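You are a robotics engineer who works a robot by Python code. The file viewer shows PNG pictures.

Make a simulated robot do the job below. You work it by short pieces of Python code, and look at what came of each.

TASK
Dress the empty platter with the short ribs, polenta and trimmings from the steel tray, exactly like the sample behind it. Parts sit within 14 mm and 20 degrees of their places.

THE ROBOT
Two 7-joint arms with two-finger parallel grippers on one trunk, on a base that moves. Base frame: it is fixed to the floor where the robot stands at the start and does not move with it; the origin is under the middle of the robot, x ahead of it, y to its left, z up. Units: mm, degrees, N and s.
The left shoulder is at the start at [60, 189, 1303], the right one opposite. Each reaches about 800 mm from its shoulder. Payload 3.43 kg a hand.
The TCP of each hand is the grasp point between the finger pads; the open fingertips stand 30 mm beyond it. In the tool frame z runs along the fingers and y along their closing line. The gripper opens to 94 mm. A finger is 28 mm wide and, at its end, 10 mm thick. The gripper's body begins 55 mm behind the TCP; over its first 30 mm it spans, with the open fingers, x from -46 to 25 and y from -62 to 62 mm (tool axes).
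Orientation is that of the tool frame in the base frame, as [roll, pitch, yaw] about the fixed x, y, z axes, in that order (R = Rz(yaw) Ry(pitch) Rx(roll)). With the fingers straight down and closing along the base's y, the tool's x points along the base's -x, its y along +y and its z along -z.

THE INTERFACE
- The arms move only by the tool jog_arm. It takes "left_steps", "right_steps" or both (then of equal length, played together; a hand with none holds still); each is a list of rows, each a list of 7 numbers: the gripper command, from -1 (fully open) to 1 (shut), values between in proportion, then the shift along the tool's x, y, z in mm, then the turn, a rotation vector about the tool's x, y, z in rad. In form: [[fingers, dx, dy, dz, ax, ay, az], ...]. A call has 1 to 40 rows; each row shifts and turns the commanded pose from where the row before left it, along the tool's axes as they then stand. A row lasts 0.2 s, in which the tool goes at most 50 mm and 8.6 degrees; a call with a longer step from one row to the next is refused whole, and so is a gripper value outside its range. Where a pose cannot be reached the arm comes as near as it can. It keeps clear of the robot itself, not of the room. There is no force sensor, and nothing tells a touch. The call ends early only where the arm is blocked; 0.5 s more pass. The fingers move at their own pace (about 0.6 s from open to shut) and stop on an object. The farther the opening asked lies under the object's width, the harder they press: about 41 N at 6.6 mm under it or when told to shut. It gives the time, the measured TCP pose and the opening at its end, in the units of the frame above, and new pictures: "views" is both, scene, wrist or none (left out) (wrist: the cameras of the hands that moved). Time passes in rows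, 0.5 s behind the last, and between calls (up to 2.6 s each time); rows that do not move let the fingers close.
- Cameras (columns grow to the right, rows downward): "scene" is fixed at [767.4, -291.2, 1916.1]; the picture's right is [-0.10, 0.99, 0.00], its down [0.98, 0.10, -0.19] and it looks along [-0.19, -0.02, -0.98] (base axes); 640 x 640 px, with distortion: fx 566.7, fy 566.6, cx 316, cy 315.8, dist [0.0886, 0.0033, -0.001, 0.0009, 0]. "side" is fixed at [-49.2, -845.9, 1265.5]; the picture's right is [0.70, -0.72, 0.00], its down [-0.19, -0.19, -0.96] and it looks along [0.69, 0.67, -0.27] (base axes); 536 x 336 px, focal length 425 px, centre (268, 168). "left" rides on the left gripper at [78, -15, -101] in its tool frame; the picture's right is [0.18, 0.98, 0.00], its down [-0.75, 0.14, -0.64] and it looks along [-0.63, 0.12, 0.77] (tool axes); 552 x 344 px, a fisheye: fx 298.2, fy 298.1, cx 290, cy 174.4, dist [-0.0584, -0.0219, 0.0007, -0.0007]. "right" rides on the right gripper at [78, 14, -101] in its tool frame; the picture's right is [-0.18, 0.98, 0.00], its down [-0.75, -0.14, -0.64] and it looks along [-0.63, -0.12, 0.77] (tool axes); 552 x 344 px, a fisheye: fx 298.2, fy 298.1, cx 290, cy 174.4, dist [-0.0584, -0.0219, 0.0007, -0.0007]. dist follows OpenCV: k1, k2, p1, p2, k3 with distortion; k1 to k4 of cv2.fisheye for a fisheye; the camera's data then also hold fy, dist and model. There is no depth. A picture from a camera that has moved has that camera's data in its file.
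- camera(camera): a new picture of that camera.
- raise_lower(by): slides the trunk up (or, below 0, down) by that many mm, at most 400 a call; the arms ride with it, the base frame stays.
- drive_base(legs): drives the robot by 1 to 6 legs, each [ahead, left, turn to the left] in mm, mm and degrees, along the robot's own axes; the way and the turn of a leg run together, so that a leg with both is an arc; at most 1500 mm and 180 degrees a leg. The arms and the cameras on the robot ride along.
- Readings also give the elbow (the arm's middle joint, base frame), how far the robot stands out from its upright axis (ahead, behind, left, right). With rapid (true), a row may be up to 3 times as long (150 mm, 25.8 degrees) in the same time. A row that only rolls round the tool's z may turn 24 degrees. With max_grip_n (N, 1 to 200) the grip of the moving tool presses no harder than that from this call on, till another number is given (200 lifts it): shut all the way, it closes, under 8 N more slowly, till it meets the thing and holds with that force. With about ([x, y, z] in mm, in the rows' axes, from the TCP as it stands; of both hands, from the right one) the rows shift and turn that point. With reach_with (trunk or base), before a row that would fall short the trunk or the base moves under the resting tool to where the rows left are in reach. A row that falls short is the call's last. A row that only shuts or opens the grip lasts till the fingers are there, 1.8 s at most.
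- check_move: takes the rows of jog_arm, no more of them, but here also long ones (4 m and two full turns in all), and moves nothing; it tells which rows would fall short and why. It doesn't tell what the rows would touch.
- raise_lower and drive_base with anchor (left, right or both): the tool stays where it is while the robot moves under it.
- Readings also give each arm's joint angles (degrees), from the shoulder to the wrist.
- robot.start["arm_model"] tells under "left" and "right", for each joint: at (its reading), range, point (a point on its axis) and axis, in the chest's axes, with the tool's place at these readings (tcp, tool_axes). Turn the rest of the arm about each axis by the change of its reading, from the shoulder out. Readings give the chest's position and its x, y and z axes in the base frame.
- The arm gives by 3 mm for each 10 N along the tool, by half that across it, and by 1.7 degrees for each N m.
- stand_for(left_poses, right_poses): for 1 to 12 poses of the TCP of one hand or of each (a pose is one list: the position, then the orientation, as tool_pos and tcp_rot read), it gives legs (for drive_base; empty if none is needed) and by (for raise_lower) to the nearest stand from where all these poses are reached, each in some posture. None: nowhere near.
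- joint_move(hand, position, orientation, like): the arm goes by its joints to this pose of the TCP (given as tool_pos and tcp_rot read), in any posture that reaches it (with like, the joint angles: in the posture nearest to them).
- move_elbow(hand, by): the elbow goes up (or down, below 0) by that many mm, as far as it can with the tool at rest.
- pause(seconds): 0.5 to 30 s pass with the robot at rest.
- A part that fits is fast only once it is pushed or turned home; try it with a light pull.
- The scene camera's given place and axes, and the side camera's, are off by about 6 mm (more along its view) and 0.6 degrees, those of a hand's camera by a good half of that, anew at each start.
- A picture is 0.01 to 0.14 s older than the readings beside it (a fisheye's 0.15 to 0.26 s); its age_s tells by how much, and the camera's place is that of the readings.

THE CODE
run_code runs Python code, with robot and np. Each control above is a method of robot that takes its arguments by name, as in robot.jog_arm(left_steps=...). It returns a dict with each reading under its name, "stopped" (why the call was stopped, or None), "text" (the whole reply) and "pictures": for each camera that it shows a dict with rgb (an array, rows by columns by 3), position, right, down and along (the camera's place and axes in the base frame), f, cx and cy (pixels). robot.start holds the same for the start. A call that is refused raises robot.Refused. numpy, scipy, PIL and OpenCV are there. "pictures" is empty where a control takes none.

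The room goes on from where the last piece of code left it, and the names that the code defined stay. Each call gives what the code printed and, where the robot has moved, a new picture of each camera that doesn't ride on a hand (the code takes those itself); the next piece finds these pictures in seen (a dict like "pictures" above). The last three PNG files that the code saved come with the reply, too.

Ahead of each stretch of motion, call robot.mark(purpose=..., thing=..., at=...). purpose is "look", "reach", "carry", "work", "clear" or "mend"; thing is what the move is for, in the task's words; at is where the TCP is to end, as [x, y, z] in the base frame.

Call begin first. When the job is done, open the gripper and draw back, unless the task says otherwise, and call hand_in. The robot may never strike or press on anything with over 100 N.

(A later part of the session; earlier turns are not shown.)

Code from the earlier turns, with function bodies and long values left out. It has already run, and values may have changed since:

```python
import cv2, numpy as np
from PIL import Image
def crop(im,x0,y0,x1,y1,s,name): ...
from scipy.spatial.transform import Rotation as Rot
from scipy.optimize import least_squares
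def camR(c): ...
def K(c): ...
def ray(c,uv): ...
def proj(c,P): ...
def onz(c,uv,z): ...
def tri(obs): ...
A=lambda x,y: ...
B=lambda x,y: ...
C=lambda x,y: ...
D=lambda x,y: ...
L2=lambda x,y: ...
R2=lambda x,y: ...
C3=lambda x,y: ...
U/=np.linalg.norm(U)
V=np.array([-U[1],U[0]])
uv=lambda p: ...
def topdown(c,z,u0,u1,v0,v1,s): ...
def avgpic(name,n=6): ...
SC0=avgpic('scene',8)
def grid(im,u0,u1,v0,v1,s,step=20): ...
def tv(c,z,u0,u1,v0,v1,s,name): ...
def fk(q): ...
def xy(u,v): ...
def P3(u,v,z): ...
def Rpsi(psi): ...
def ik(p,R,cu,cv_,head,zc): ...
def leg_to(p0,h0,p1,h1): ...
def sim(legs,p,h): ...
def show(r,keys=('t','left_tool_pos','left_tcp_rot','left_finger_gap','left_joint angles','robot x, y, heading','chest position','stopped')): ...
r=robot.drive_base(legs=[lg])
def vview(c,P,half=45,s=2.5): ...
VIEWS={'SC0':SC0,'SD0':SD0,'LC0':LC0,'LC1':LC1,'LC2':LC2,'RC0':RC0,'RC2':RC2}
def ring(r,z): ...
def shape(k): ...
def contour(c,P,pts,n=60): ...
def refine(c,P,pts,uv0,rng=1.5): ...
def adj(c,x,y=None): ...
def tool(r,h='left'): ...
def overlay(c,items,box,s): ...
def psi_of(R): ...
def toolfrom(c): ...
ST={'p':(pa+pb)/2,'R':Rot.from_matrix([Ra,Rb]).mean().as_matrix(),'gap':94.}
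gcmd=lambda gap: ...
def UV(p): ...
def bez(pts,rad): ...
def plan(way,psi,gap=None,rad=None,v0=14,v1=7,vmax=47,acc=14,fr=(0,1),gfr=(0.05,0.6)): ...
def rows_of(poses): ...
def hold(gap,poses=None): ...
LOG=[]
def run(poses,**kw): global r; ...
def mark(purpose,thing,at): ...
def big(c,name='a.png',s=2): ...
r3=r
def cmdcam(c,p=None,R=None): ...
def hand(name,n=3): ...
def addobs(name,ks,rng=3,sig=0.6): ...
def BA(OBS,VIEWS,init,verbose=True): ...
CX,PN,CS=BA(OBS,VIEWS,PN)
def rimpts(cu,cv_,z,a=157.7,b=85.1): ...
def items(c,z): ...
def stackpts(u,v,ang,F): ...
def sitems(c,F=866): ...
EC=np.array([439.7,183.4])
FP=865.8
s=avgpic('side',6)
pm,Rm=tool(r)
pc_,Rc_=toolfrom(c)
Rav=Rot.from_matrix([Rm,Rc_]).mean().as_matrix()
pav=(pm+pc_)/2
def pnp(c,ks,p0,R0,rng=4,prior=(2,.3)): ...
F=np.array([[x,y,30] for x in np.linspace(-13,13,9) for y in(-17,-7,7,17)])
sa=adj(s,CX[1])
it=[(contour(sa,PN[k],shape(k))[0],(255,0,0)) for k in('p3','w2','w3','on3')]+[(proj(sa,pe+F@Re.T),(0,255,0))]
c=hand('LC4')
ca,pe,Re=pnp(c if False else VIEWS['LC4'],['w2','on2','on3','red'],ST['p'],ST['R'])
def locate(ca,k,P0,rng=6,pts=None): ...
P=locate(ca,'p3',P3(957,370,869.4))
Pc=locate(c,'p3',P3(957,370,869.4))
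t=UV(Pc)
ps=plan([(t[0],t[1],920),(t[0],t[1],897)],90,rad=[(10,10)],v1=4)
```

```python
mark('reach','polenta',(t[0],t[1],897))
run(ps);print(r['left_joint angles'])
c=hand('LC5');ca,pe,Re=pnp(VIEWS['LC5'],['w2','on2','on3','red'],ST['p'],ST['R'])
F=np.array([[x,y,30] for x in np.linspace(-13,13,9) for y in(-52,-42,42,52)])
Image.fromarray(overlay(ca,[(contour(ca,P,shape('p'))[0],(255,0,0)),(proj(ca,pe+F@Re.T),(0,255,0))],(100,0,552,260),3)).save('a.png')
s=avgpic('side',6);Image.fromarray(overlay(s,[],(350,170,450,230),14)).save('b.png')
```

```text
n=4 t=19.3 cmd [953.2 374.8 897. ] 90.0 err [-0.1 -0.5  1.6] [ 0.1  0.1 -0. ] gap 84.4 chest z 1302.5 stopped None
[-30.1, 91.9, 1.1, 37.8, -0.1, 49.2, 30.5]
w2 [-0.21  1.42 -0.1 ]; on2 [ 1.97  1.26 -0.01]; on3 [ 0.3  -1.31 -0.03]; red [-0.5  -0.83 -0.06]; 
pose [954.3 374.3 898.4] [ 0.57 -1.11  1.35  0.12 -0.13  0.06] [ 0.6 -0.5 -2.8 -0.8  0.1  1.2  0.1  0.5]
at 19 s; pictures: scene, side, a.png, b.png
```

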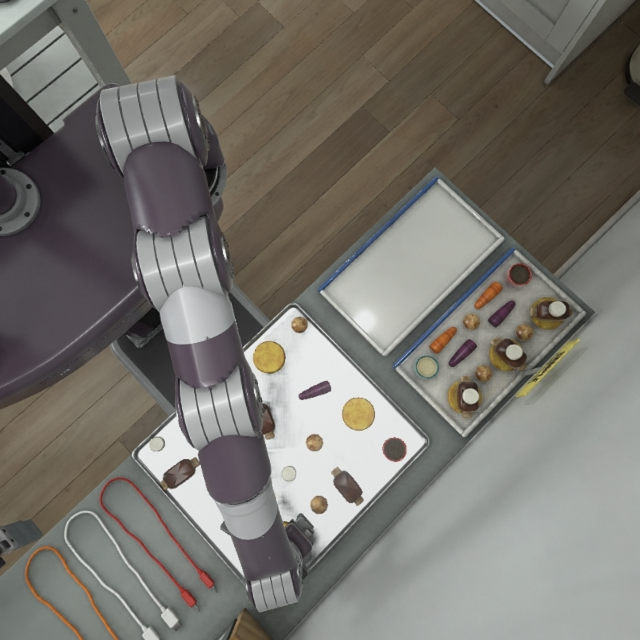

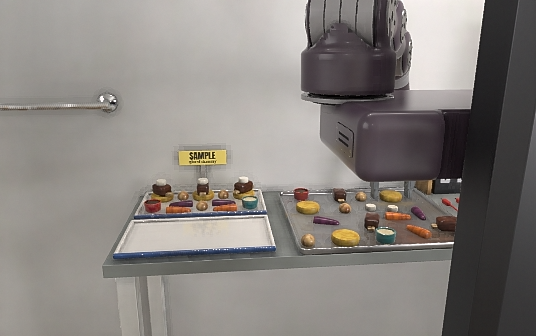

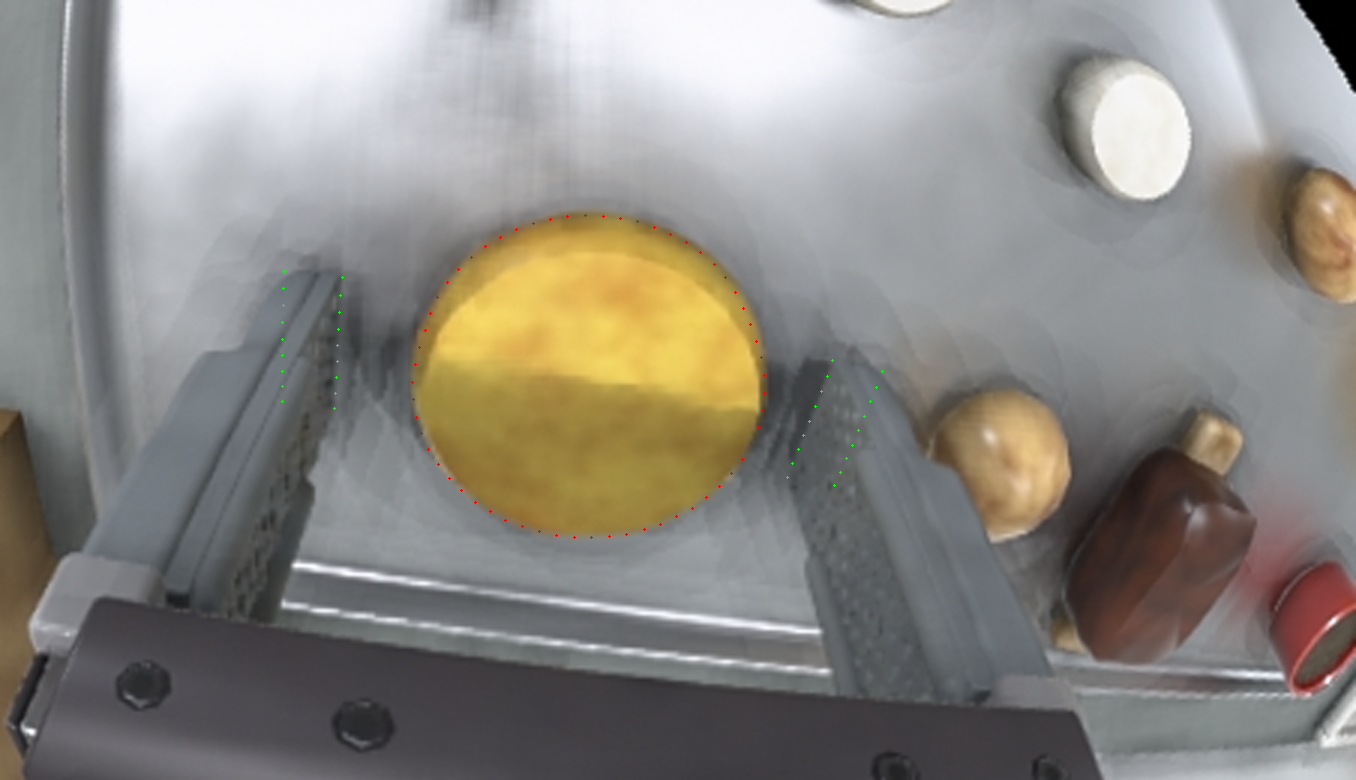

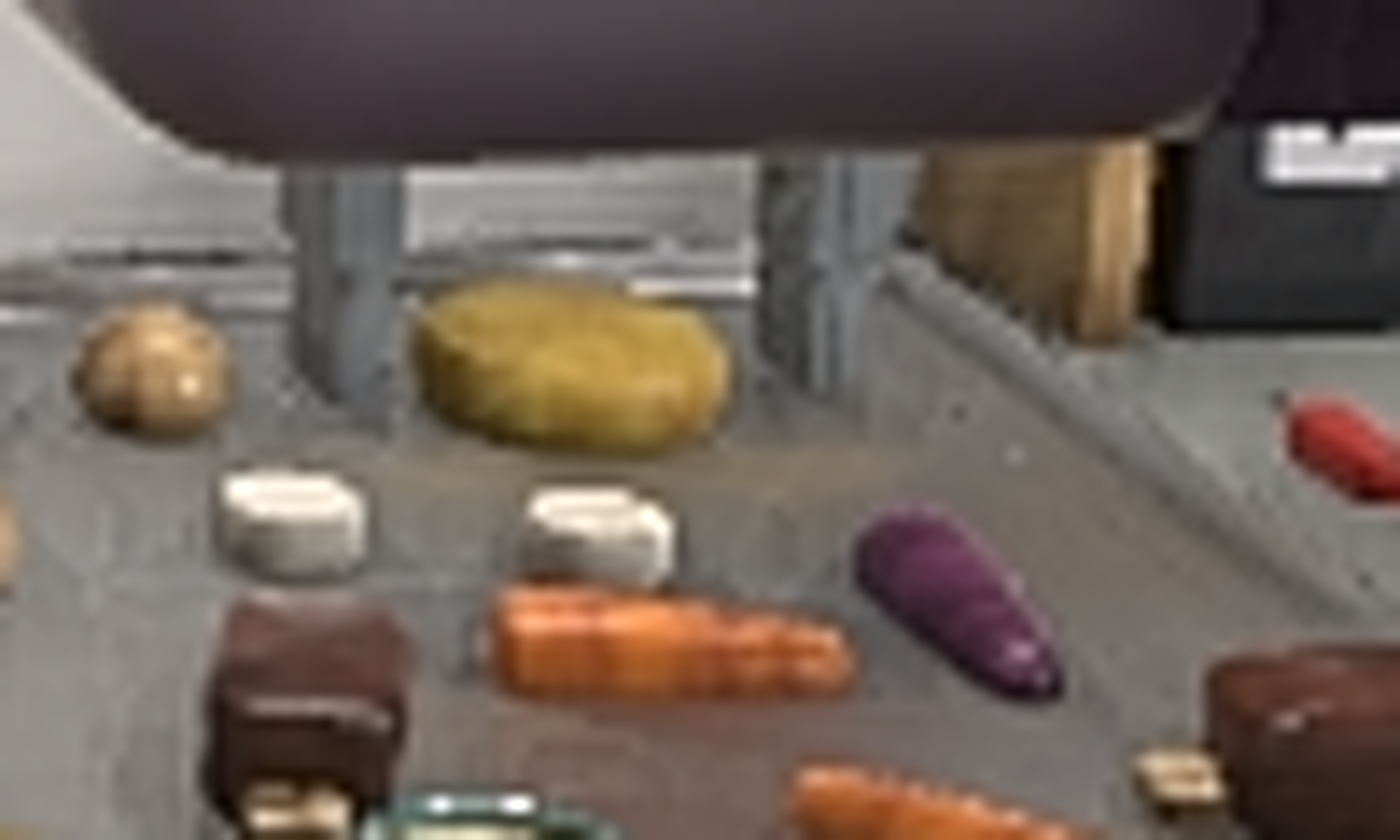

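```python
q=ST['p']+[0,0,-1.5]
run([(q,ST['R'],ST['psi'],70),(q,ST['R'],ST['psi'],54)])
c=hand('LC6')
Image.fromarray(overlay(c,[(contour(c,P,shape('p'))[0],(255,0,0))],(100,0,552,260),3)).save('a.png')
s=avgpic('side',6);Image.fromarray(overlay(s,[],(350,170,450,230),14)).save('b.png')
```

```text
n=2 t=22.2 cmd [953.2 374.8 895.5] 90.0 err [-1.7 -0.6  0.3] [-0.1  0.2 -0.1] gap 59.3 chest z 1302.5 stopped None
at 22 s; pictures: scene, side, a.png, b.png
```

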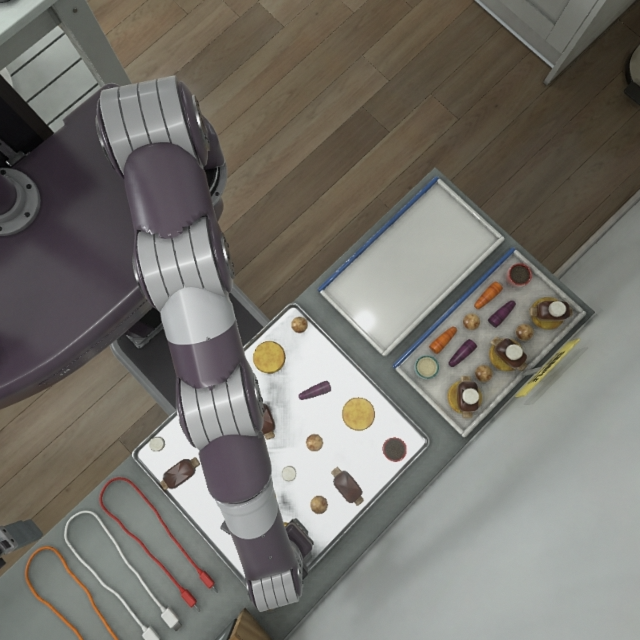

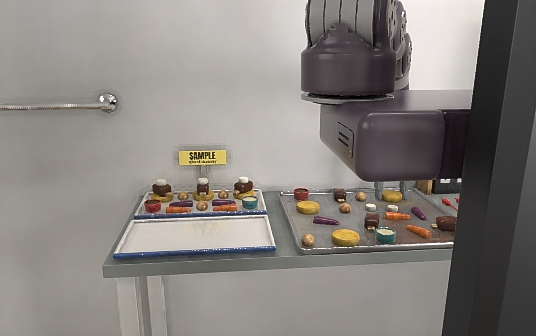

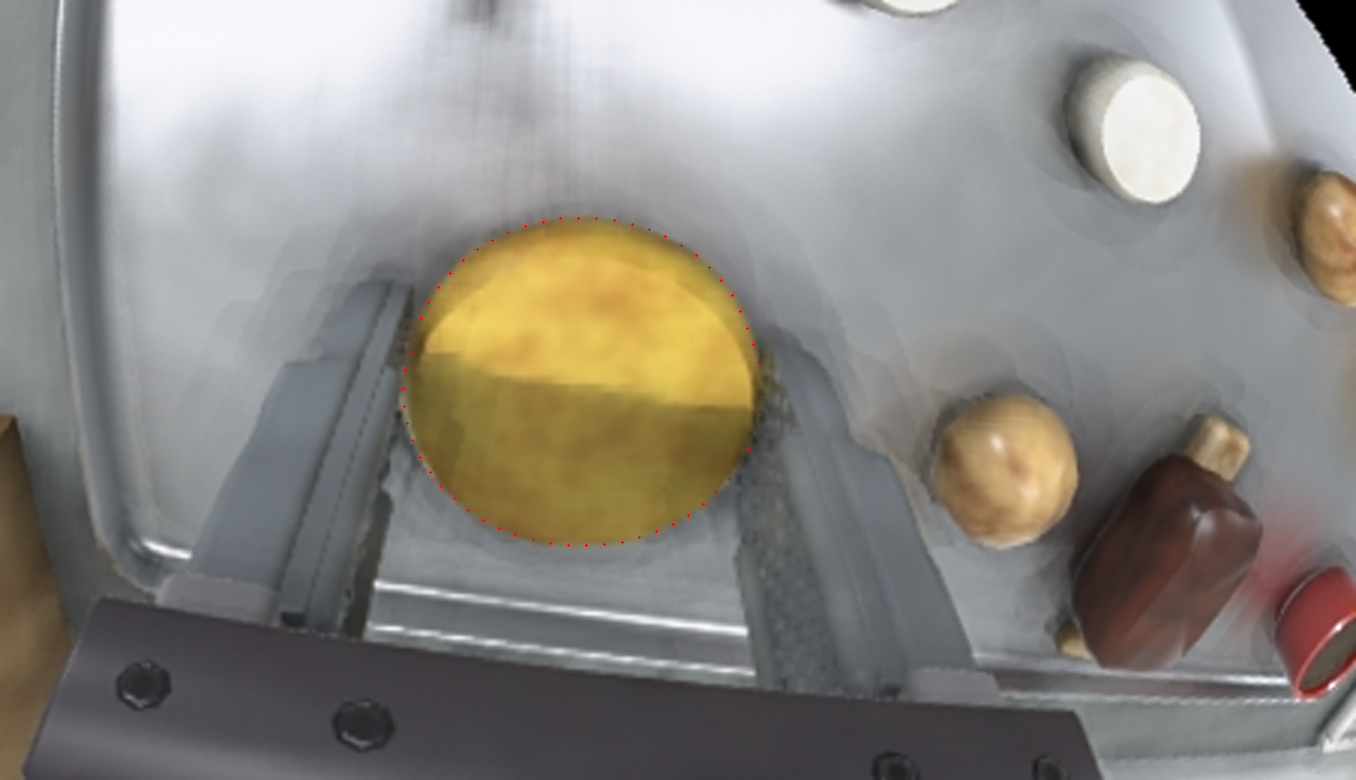

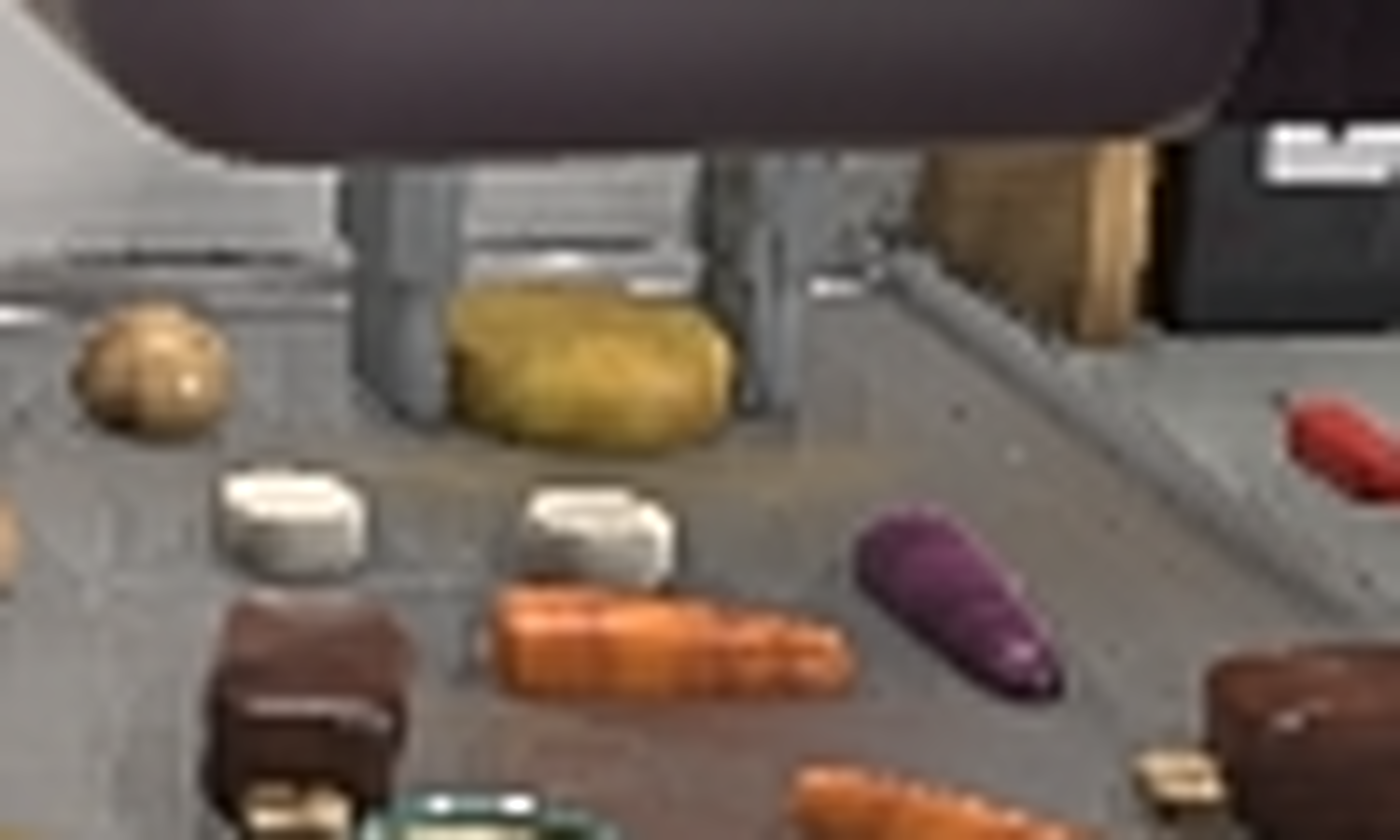

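```python
tg=EC+[-109.5,39]
mark('carry','polenta',(tg[0],tg[1],899.5))
a=UV(ST['p'])
run(plan([(a[0]-3,a[1]-3,925)],90,v0=8,v1=14))
c=hand('tmp',1);Pin=P+(ST['p']-P3(*a));Pn_=locate(c,'p3',Pin,3);print(UV(Pn_)-UV(ST['p']))
assert r['left_finger_gap']>56 and np.linalg.norm(Pn_-Pin)<4
ps=plan([(a[0]-25,a[1]-10,965),(tg[0],tg[1],970),(tg[0],tg[1],928)],90,rad=[(30,60),(70,35)])
run(ps);c=hand('LC7',4)
Image.fromarray(overlay(c,[(proj(c,rimpts(440.1,183.3,867.5,158.4,85.4)),(255,0,0)),(proj(c,rimpts(441.3,383.2,867.5,158.4,85.4)),(255,0,0))]+sitems(c),(0,0,552,260),3)).save('a.png')
```

```text
n=3 t=23.3 cmd [950.2 371.8 925. ] 90.0 err [-1.7 -0.6 -0.3] [ 0.  -0.3 -0. ] gap 59.3 chest z 1302.5 stopped None
p3 [949.9 371.7 898.9] [-0.01  0.01 -0.  ]
[ -0.25002791  -0.1287503  -26.1       ]
n=18 t=27.4 cmd [330.2 222.4 928. ] 90.0 err [-2.2 -3.7 -4.2] [-0.3 -0.1 -0. ] gap 59.3 chest z 1303.7 stopped None
at 27 s; pictures: scene, side, a.png
```

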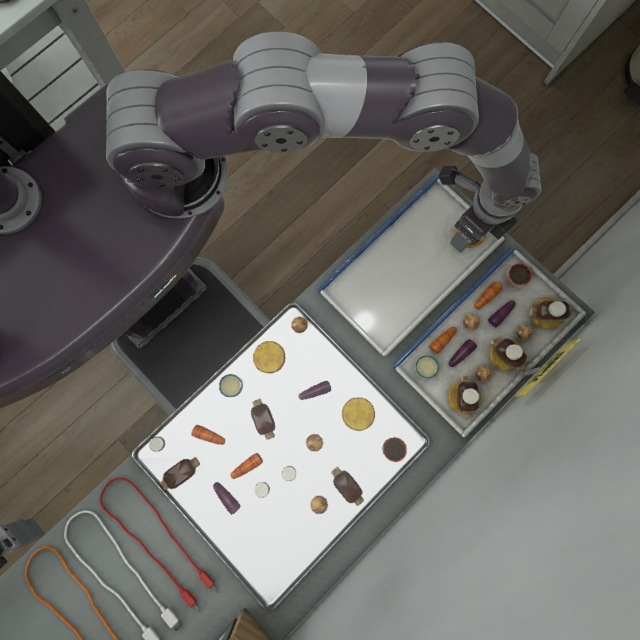

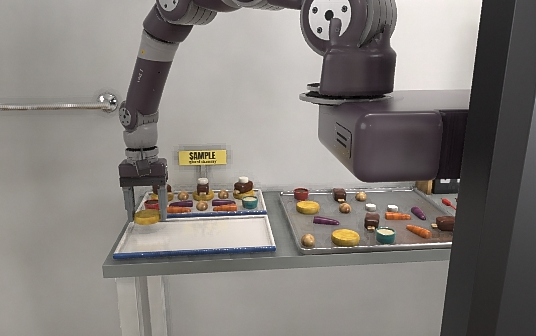

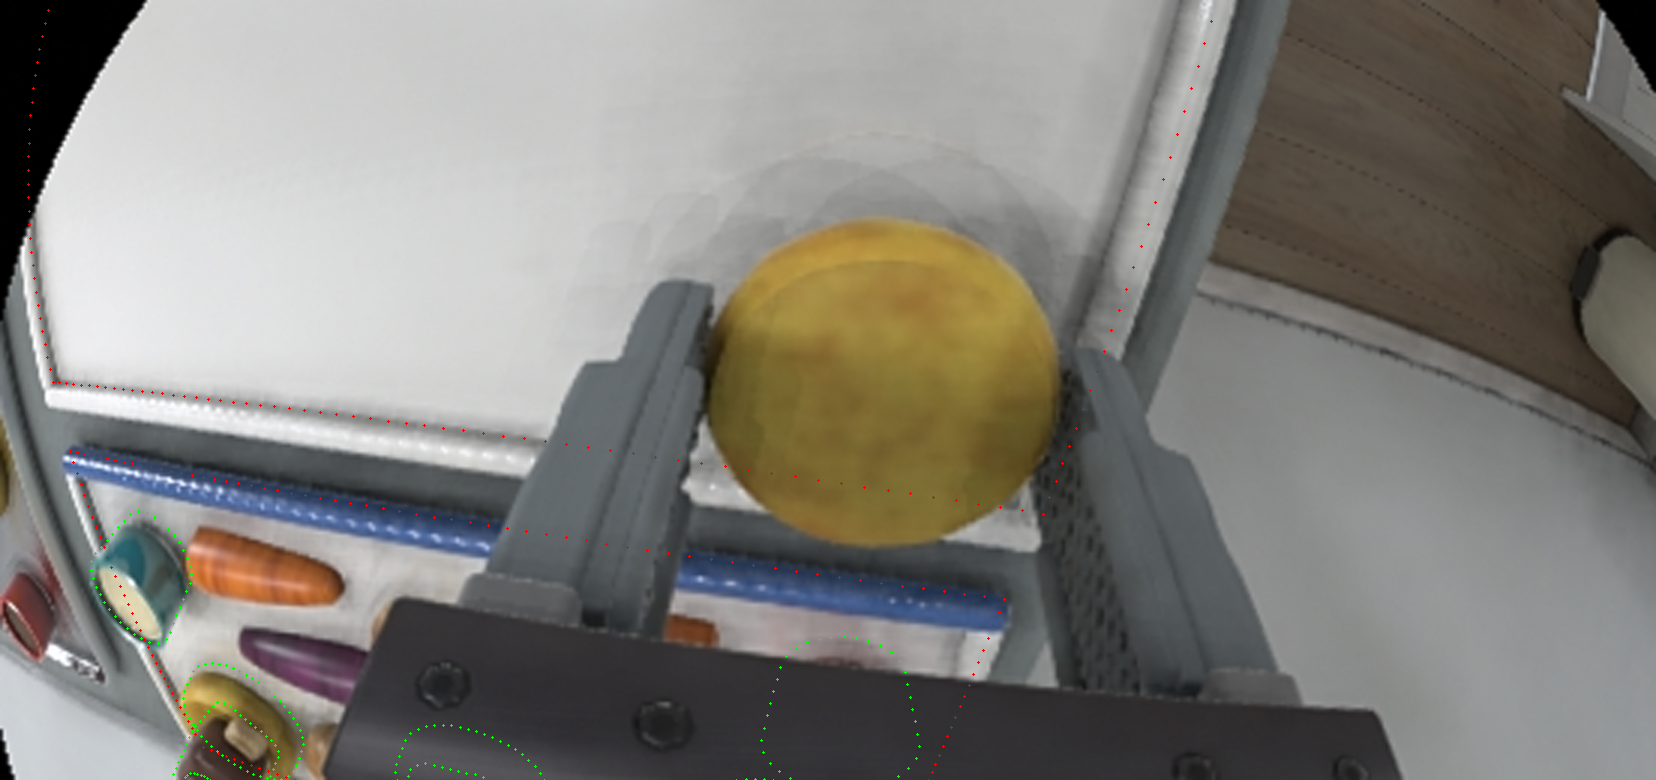

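```python
s=avgpic('side',6);sa=adj(s,CX[1]);raw=robot.camera(camera='left')['pictures']['left']
print('readings',UV(tool(r)[0]).round(1),UV(toolfrom(raw)[0]).round(1),np.degrees(Rot.from_matrix(toolfrom(raw)[1]@ST['R'].T).as_rotvec()).round(2))
Pin=ST['p']+[0,0,-26.1]
u1,xx=refine(sa,Pin+[0,0,-3],shape('p'),proj(sa,Pin+[0,0,-3])[0],2);print(xx)
d=ray(sa,u1)[0];o=sa['position']
for vv in(218,220,222.4):
    k=(vv-o[:2]@V)/(d[:2]@V);print('side: polenta centre',UV(o+k*d).round(1),'-> tcp z',(o+k*d)[2]+26.1)
Image.fromarray(overlay(sa,[(contour(sa,o+k*d,shape('p'))[0],(255,0,0)),(proj(sa,rimpts(440.1,183.3,867.5,158.4,85.4)),(0,255,0)),(proj(sa,rimpts(441.3,383.2,867.5,158.4,85.4)),(0,255,0))],(105,180,205,270),12)).save('a.png')
ims=[grid(topdown(c,867.5,260,620,140,330,3.5),260,620,140,330,3.5),grid(topdown(CS['SC0'],867.5,260,620,140,330,3.5),260,620,140,330,3.5)]
Image.fromarray(np.vstack(ims)).save('b.png')
```

```text
readings [328.  218.7 923.8] [325.6 220.2 924.4] [-0.28 -0.24  0.07]
[-1.51820389  1.03059967 -0.00894795]
side: polenta centre [327.5 218.  898.4] -> tcp z 924.5435455226738
side: polenta centre [327.1 220.  897.6] -> tcp z 923.7345392517888
side: polenta centre [326.6 222.4 896.7] -> tcp z 922.7637317267269
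at 27 s; pictures: a.png, b.png
```

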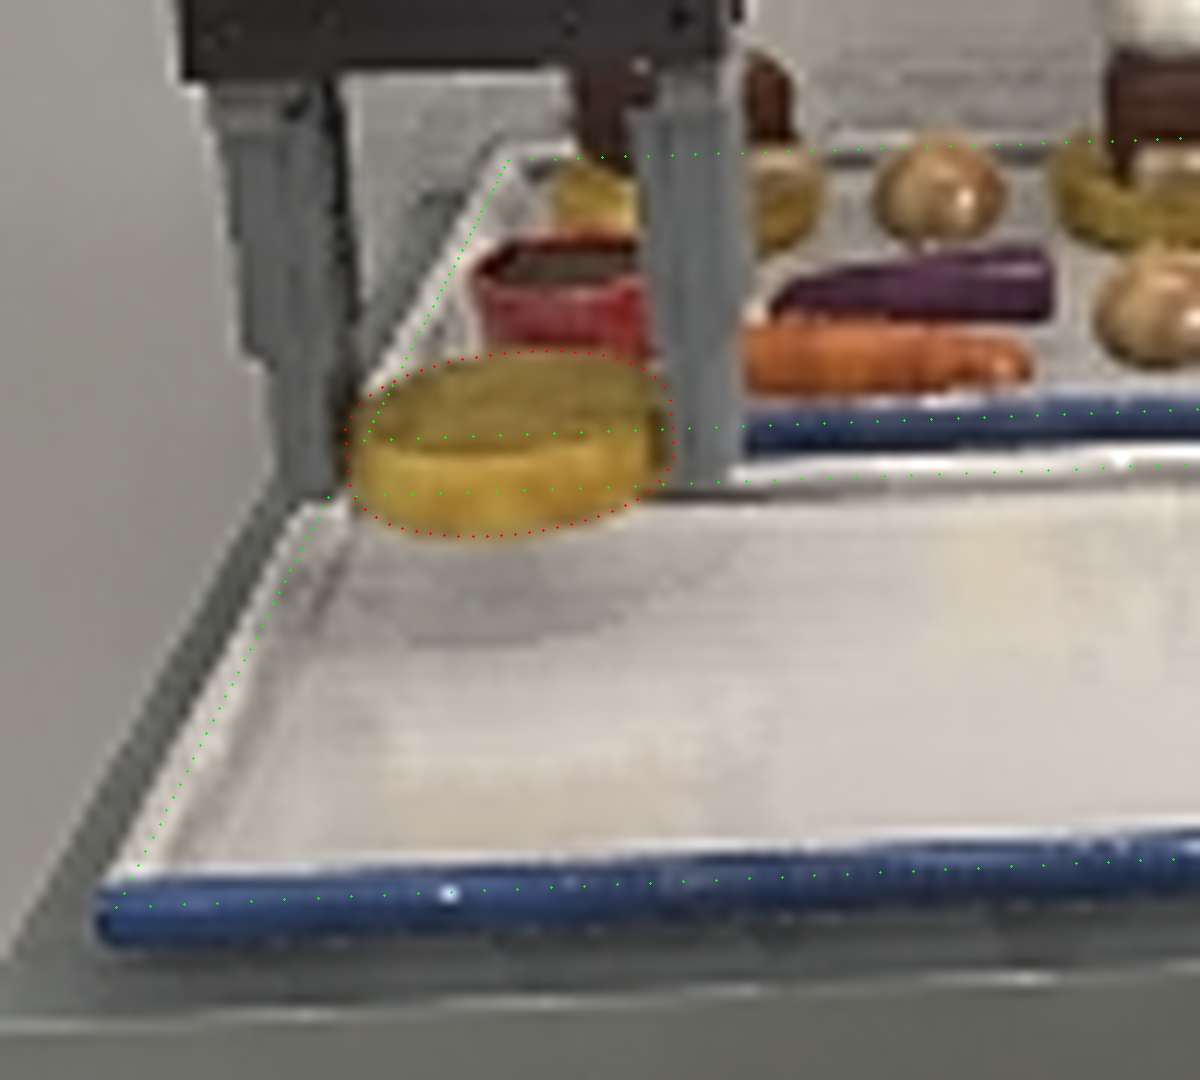

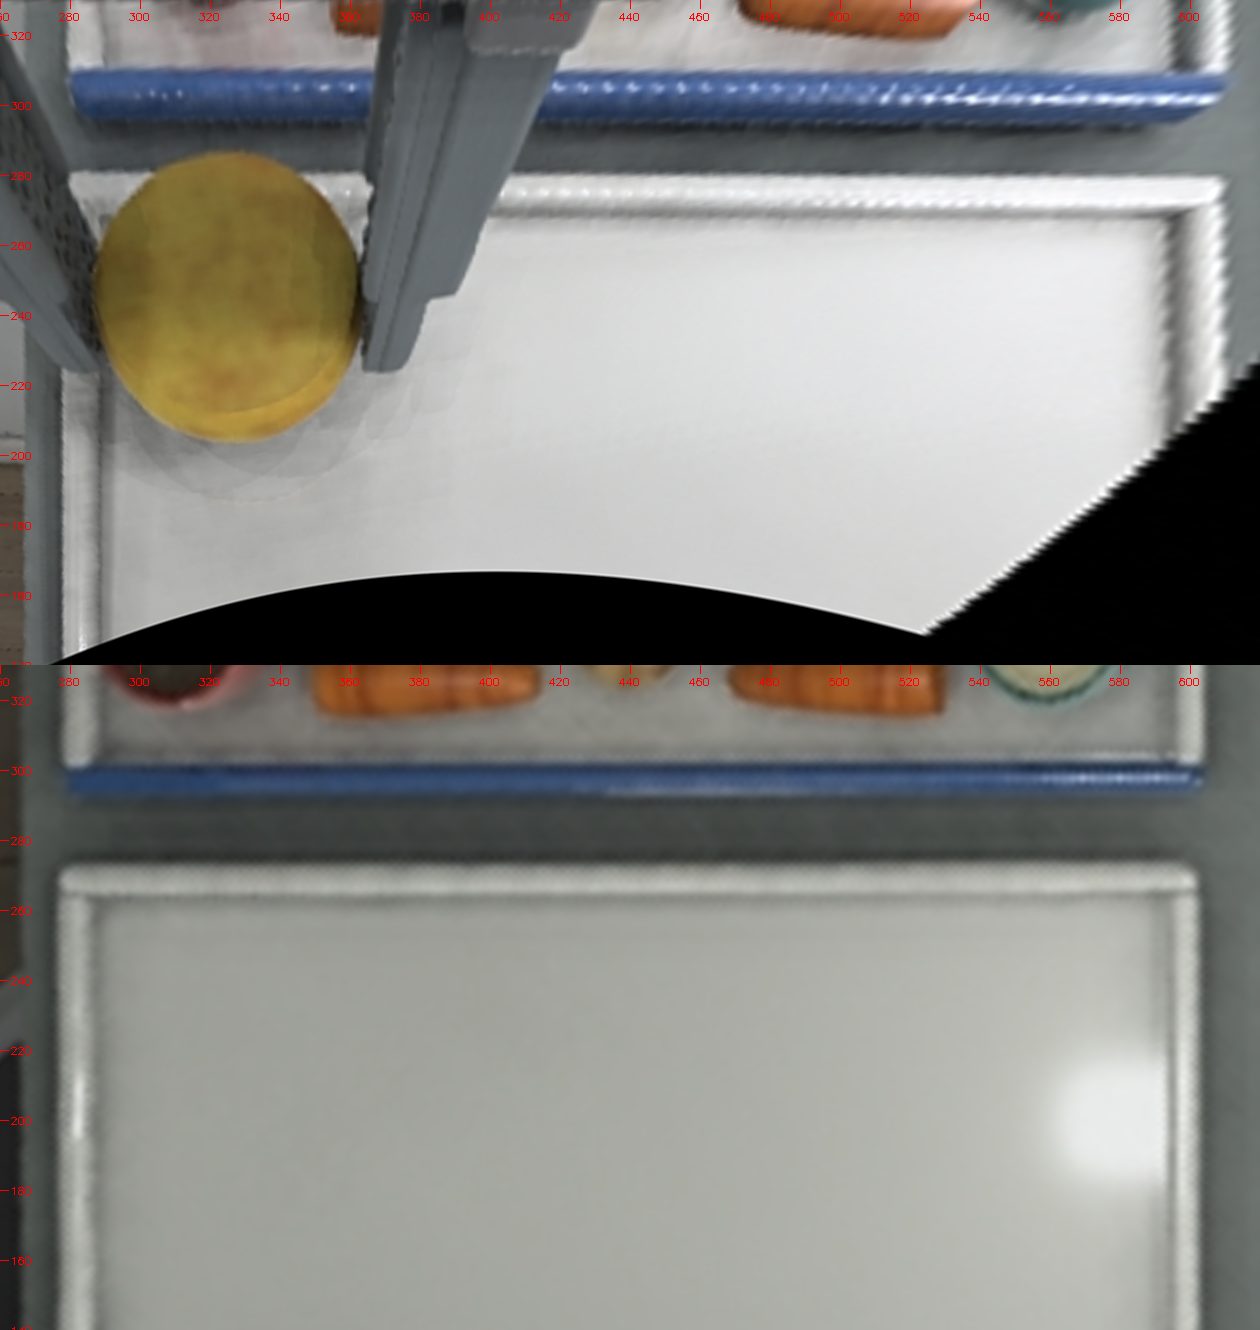

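```python
# filter on my estimate of the commanded pose; table axes; state: dp, dtheta(deg), reading bias
TB=np.array([[U[0],U[1],0],[V[0],V[1],0],[0,0,1.]])
def skew(d): return np.array([[0,-d[2],d[1]],[d[2],0,-d[0]],[-d[1],d[0],0]])
KF={'x':np.r_[np.zeros(6),-2,-.5,0],'P':np.diag([1,1,1,.25,.25,.25,1.2,1.2,1.])**2}
def kprop(d):
    Fm=np.eye(9);Fm[:3,3:6]=-skew(d)*np.pi/180;KF['x']=Fm@KF['x'];KF['P']=Fm@KF['P']@Fm.T+np.diag([.15]*3+[.005]*3+[.05]*3)**2
def kupd(H,z,sg):
    P=KF['P'];G=P@H.T@np.linalg.inv(H@P@H.T+np.diag(np.array(sg,float)**2));KF['x']=KF['x']+G@(z-H@KF['x']);KF['P']=(np.eye(9)-G@H)@P
I3=np.eye(3);Z3=np.zeros((3,3))
HR=np.block([[I3,Z3,I3],[Z3,I3,Z3]]);HV=np.hstack([I3,Z3,Z3])
def kapply():
    x=KF['x'];ST['p']=ST['p']+TB.T@x[:3];ST['R']=Rot.from_rotvec(np.radians(TB.T@x[3:6])).as_matrix()@ST['R']
    ST['psi']+=x[5];KF['x'][:6]=0
vis={2:(-.4,-.1,-.1),3:(1.1,-.5,1.2),6:(-2.4,-2.9,-3.9)}
prev=LOG[2][0]
for i in range(2,len(LOG)):
    q,e,er=LOG[i];kprop(q-prev);prev=q;kupd(HR,np.r_[e,TB@er],[1.4]*3+[.15]*3)
    if i in vis: kupd(HV,np.array(vis[i]),[.8]*3)
print(len(LOG),KF['x'].round(2),np.sqrt(np.diag(KF['P'])).round(2));kapply()
def run(poses,filt=True,**kw):
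    global r
    rows=rows_of(poses);p0=ST['p'];r=robot.jog_arm(left_steps=rows,**kw)
    q,Rq,ps,g=poses[-1];ST.update(p=q,R=Rq,psi=ps,gap=g)
    p,R=tool(r);e=UV(p)-UV(q);er=TB@np.degrees(Rot.from_matrix(R@Rq.T).as_rotvec());LOG.append((UV(q),e,er))
    print(f"n={len(rows)} t={r['t']} cmd",UV(q).round(1),round(ps,1),'err',e.round(1),er.round(1),'gap',r['left_finger_gap'],'stopped',r['stopped'])
    if r['stopped']: print(r['text']);raise RuntimeError('stopped')
    kprop(UV(q)-UV(p0))
    if filt and np.abs(e-KF['x'][6:]).max()<5: kupd(HR,np.r_[e,er],[1.6]*3+[.17]*3);kapply()
    return r
print(UV(ST['p']))
tg=EC+[-109.5+1,39]
ps=plan([(tg[0],tg[1],912),(tg[0],tg[1],899.5)],90,rad=[(8,8)],v0=8,v1=3);run(ps,filt=False)
c=hand('LC8',3);big(c,'a.png',3)
s=avgpic('side',6);Image.fromarray(overlay(s,[],(105,180,205,270),12)).save('b.png')
```

```text
7 [-0.43 -1.66 -2.44 -0.   -0.19  0.07 -1.54 -0.44  0.01] [0.45 0.57 0.57 0.06 0.05 0.05 0.64 0.64 0.61]
[329.76617862 220.73892639 925.56291339]
n=3 t=28.9 cmd [331.2 222.4 899.5] 90.0 err [-1.5 -1.8  0.2] [-0.1 -0.2 -0. ] gap 59.3 stopped None
at 29 s; pictures: scene, side, a.png, b.png
```

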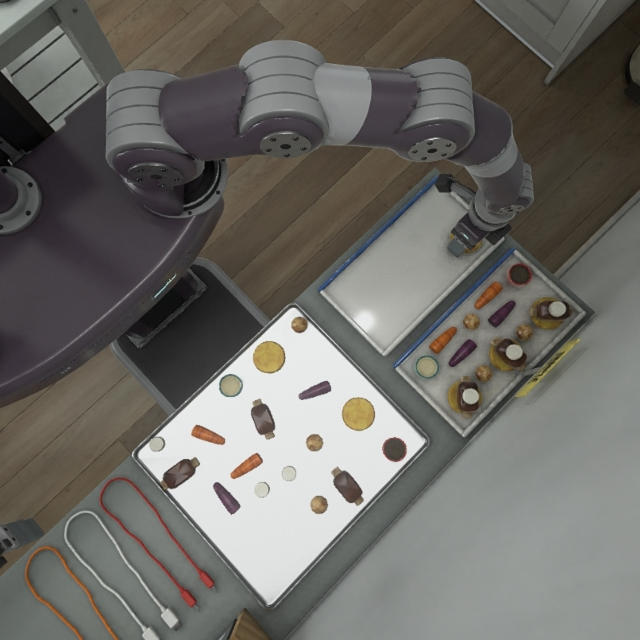

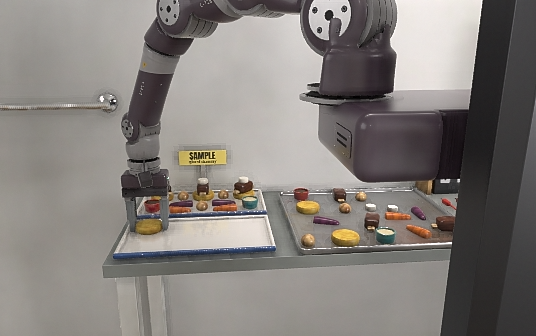

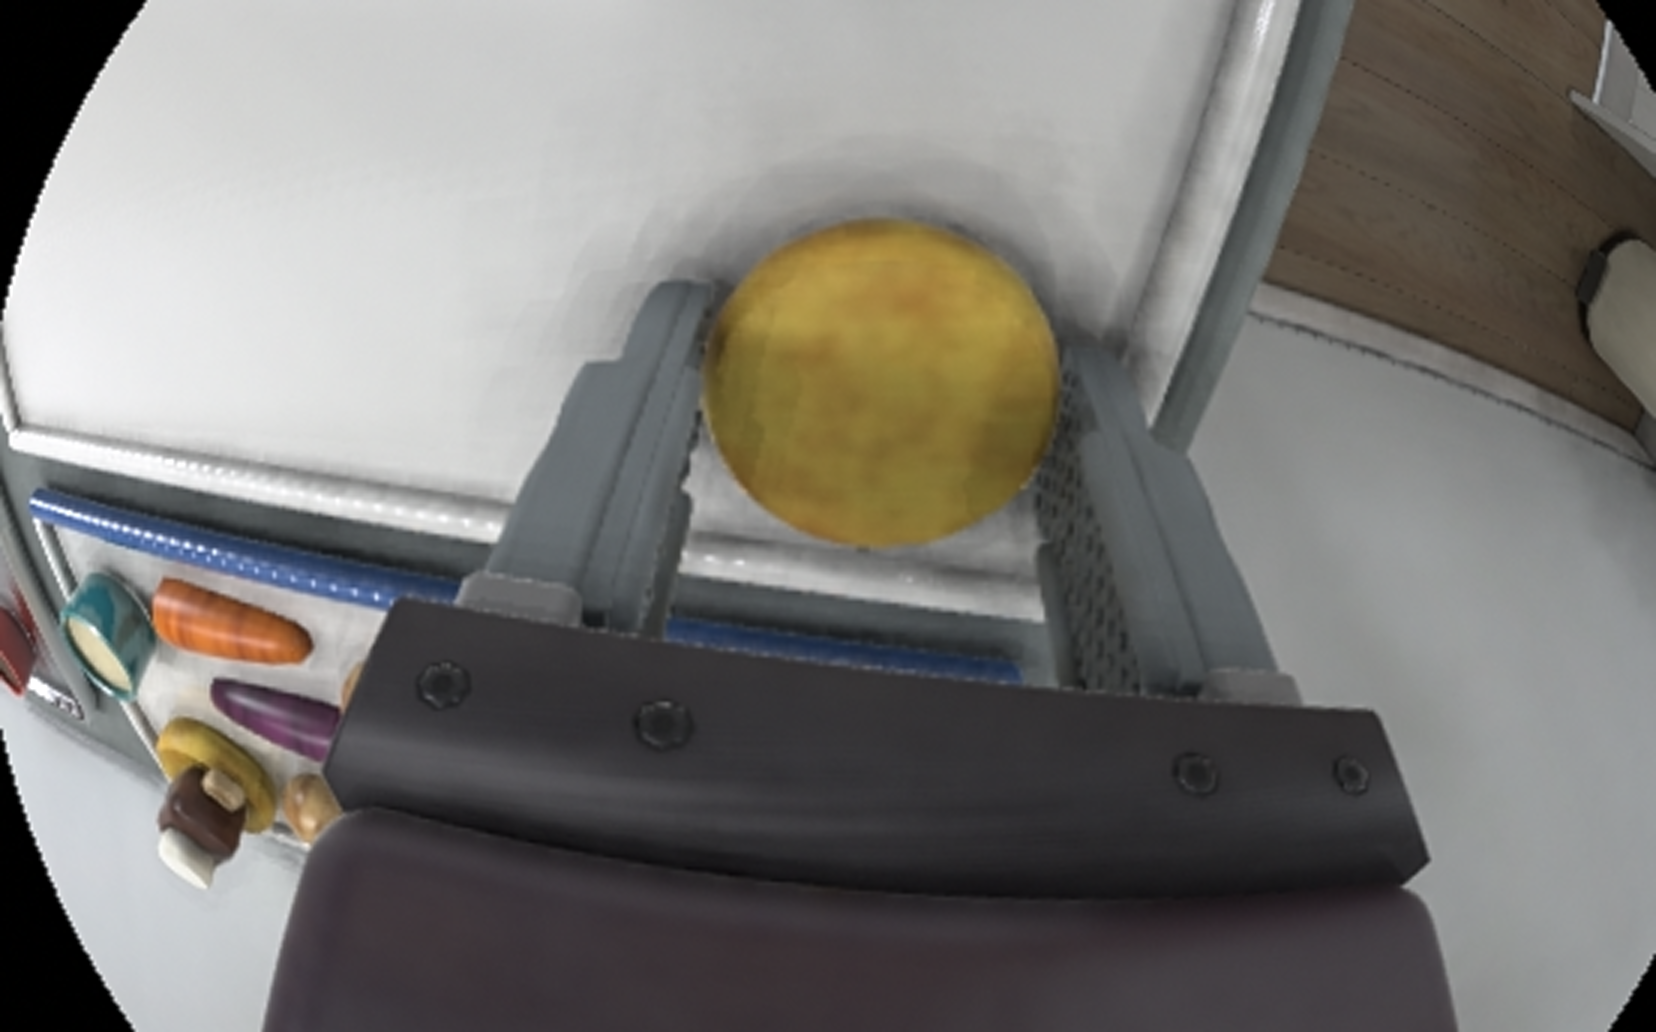

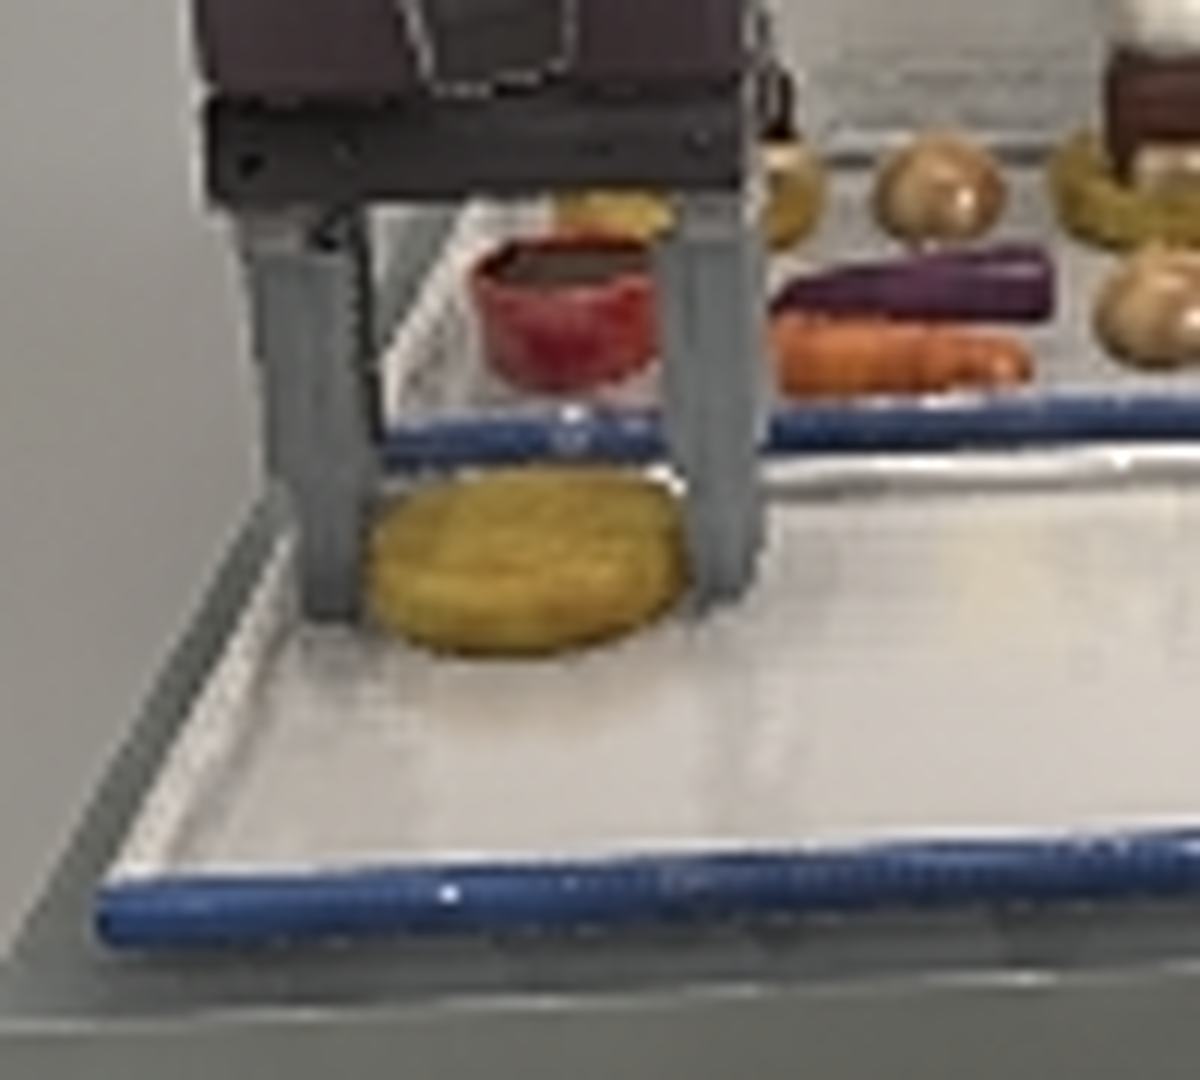

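```python
a=UV(ST['p']);cb=c;sb=s
mark('clear','polenta',(a[0],a[1],935))
ps=hold(66);ps+=hold(66,ps);ST['gap']=66;ps+=plan([(a[0]+1,a[1],935)],90,v0=8,v1=16);run(ps)
c=hand('LC9',3);Pp=locate(c,'p3',P3(a[0],a[1],FP+7.4),4)
s=avgpic('side',6)
for ss in(sb,s):
    sa=adj(ss,CX[1]);print(refine(sa,Pp,shape('p'),proj(sa,Pp)[0],1.5))
Image.fromarray(overlay(c,[(contour(c,Pp,shape('p'))[0],(255,0,0)),(proj(c,rimpts(440.1,183.3,867.5,158.4,85.4)),(255,0,0))],(0,0,552,260),3)).save('a.png')
t=UV(PN['p2'])
mark('reach','polenta',(t[0],t[1],895.5))
run(plan([(a[0]+25,a[1],965),(t[0],t[1],968),(t[0],t[1],930)],90,gap=80,rad=[(30,60),(70,35)]))
c=hand('LC10',3);P=locate(c,'p2',PN['p2'],4)
ca,pe,Re=pnp(VIEWS['LC10'],['p2','on2','red'],ST['p'],ST['R'])
Image.fromarray(overlay(c,[(contour(c,PN[k],shape(k))[0],(255,0,0)) for k in('p2','on2','red','w2','on3')],(0,0,552,260),3)).save('b.png')
```

```text
n=5 t=30.6 cmd [332.2 222.4 935. ] 90.0 err [-1.8 -0.9  1.8] [-0.1 -0.3 -0. ] gap 66.0 stopped None
p3 [331.5 222.2 873.2] [-0.02 -0.   -0.  ]
(array([148.6255265 , 226.23161417]), array([-1.45492472,  0.3528645 ,  0.00668632]))
(array([149.05693799, 226.10700415]), array([-1.02351323,  0.22825447,  0.02898688]))
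n=13 t=34.2 cmd [709.2 312.6 930. ] 90.0 err [-3.2 -0.   2.4] [ 0.  0. -0.] gap 80.2 stopped None
p2 [710.7 311.1 869.5] [-0.04 -0.06 -0.01]
p2 [-1.87 -2.44 -0.01]; on2 [ 0.64 -1.92  0.01]; red [-0.84 -3.14 -0.03]; 
pose [708.2 312.9 932.7] [-0.55  0.82  2.64  0.02 -0.03  0.  ] [ 0.5 -0.1 -0.2  0.1 -0.2  0.2]
at 34 s; pictures: scene, side, a.png, b.png
```

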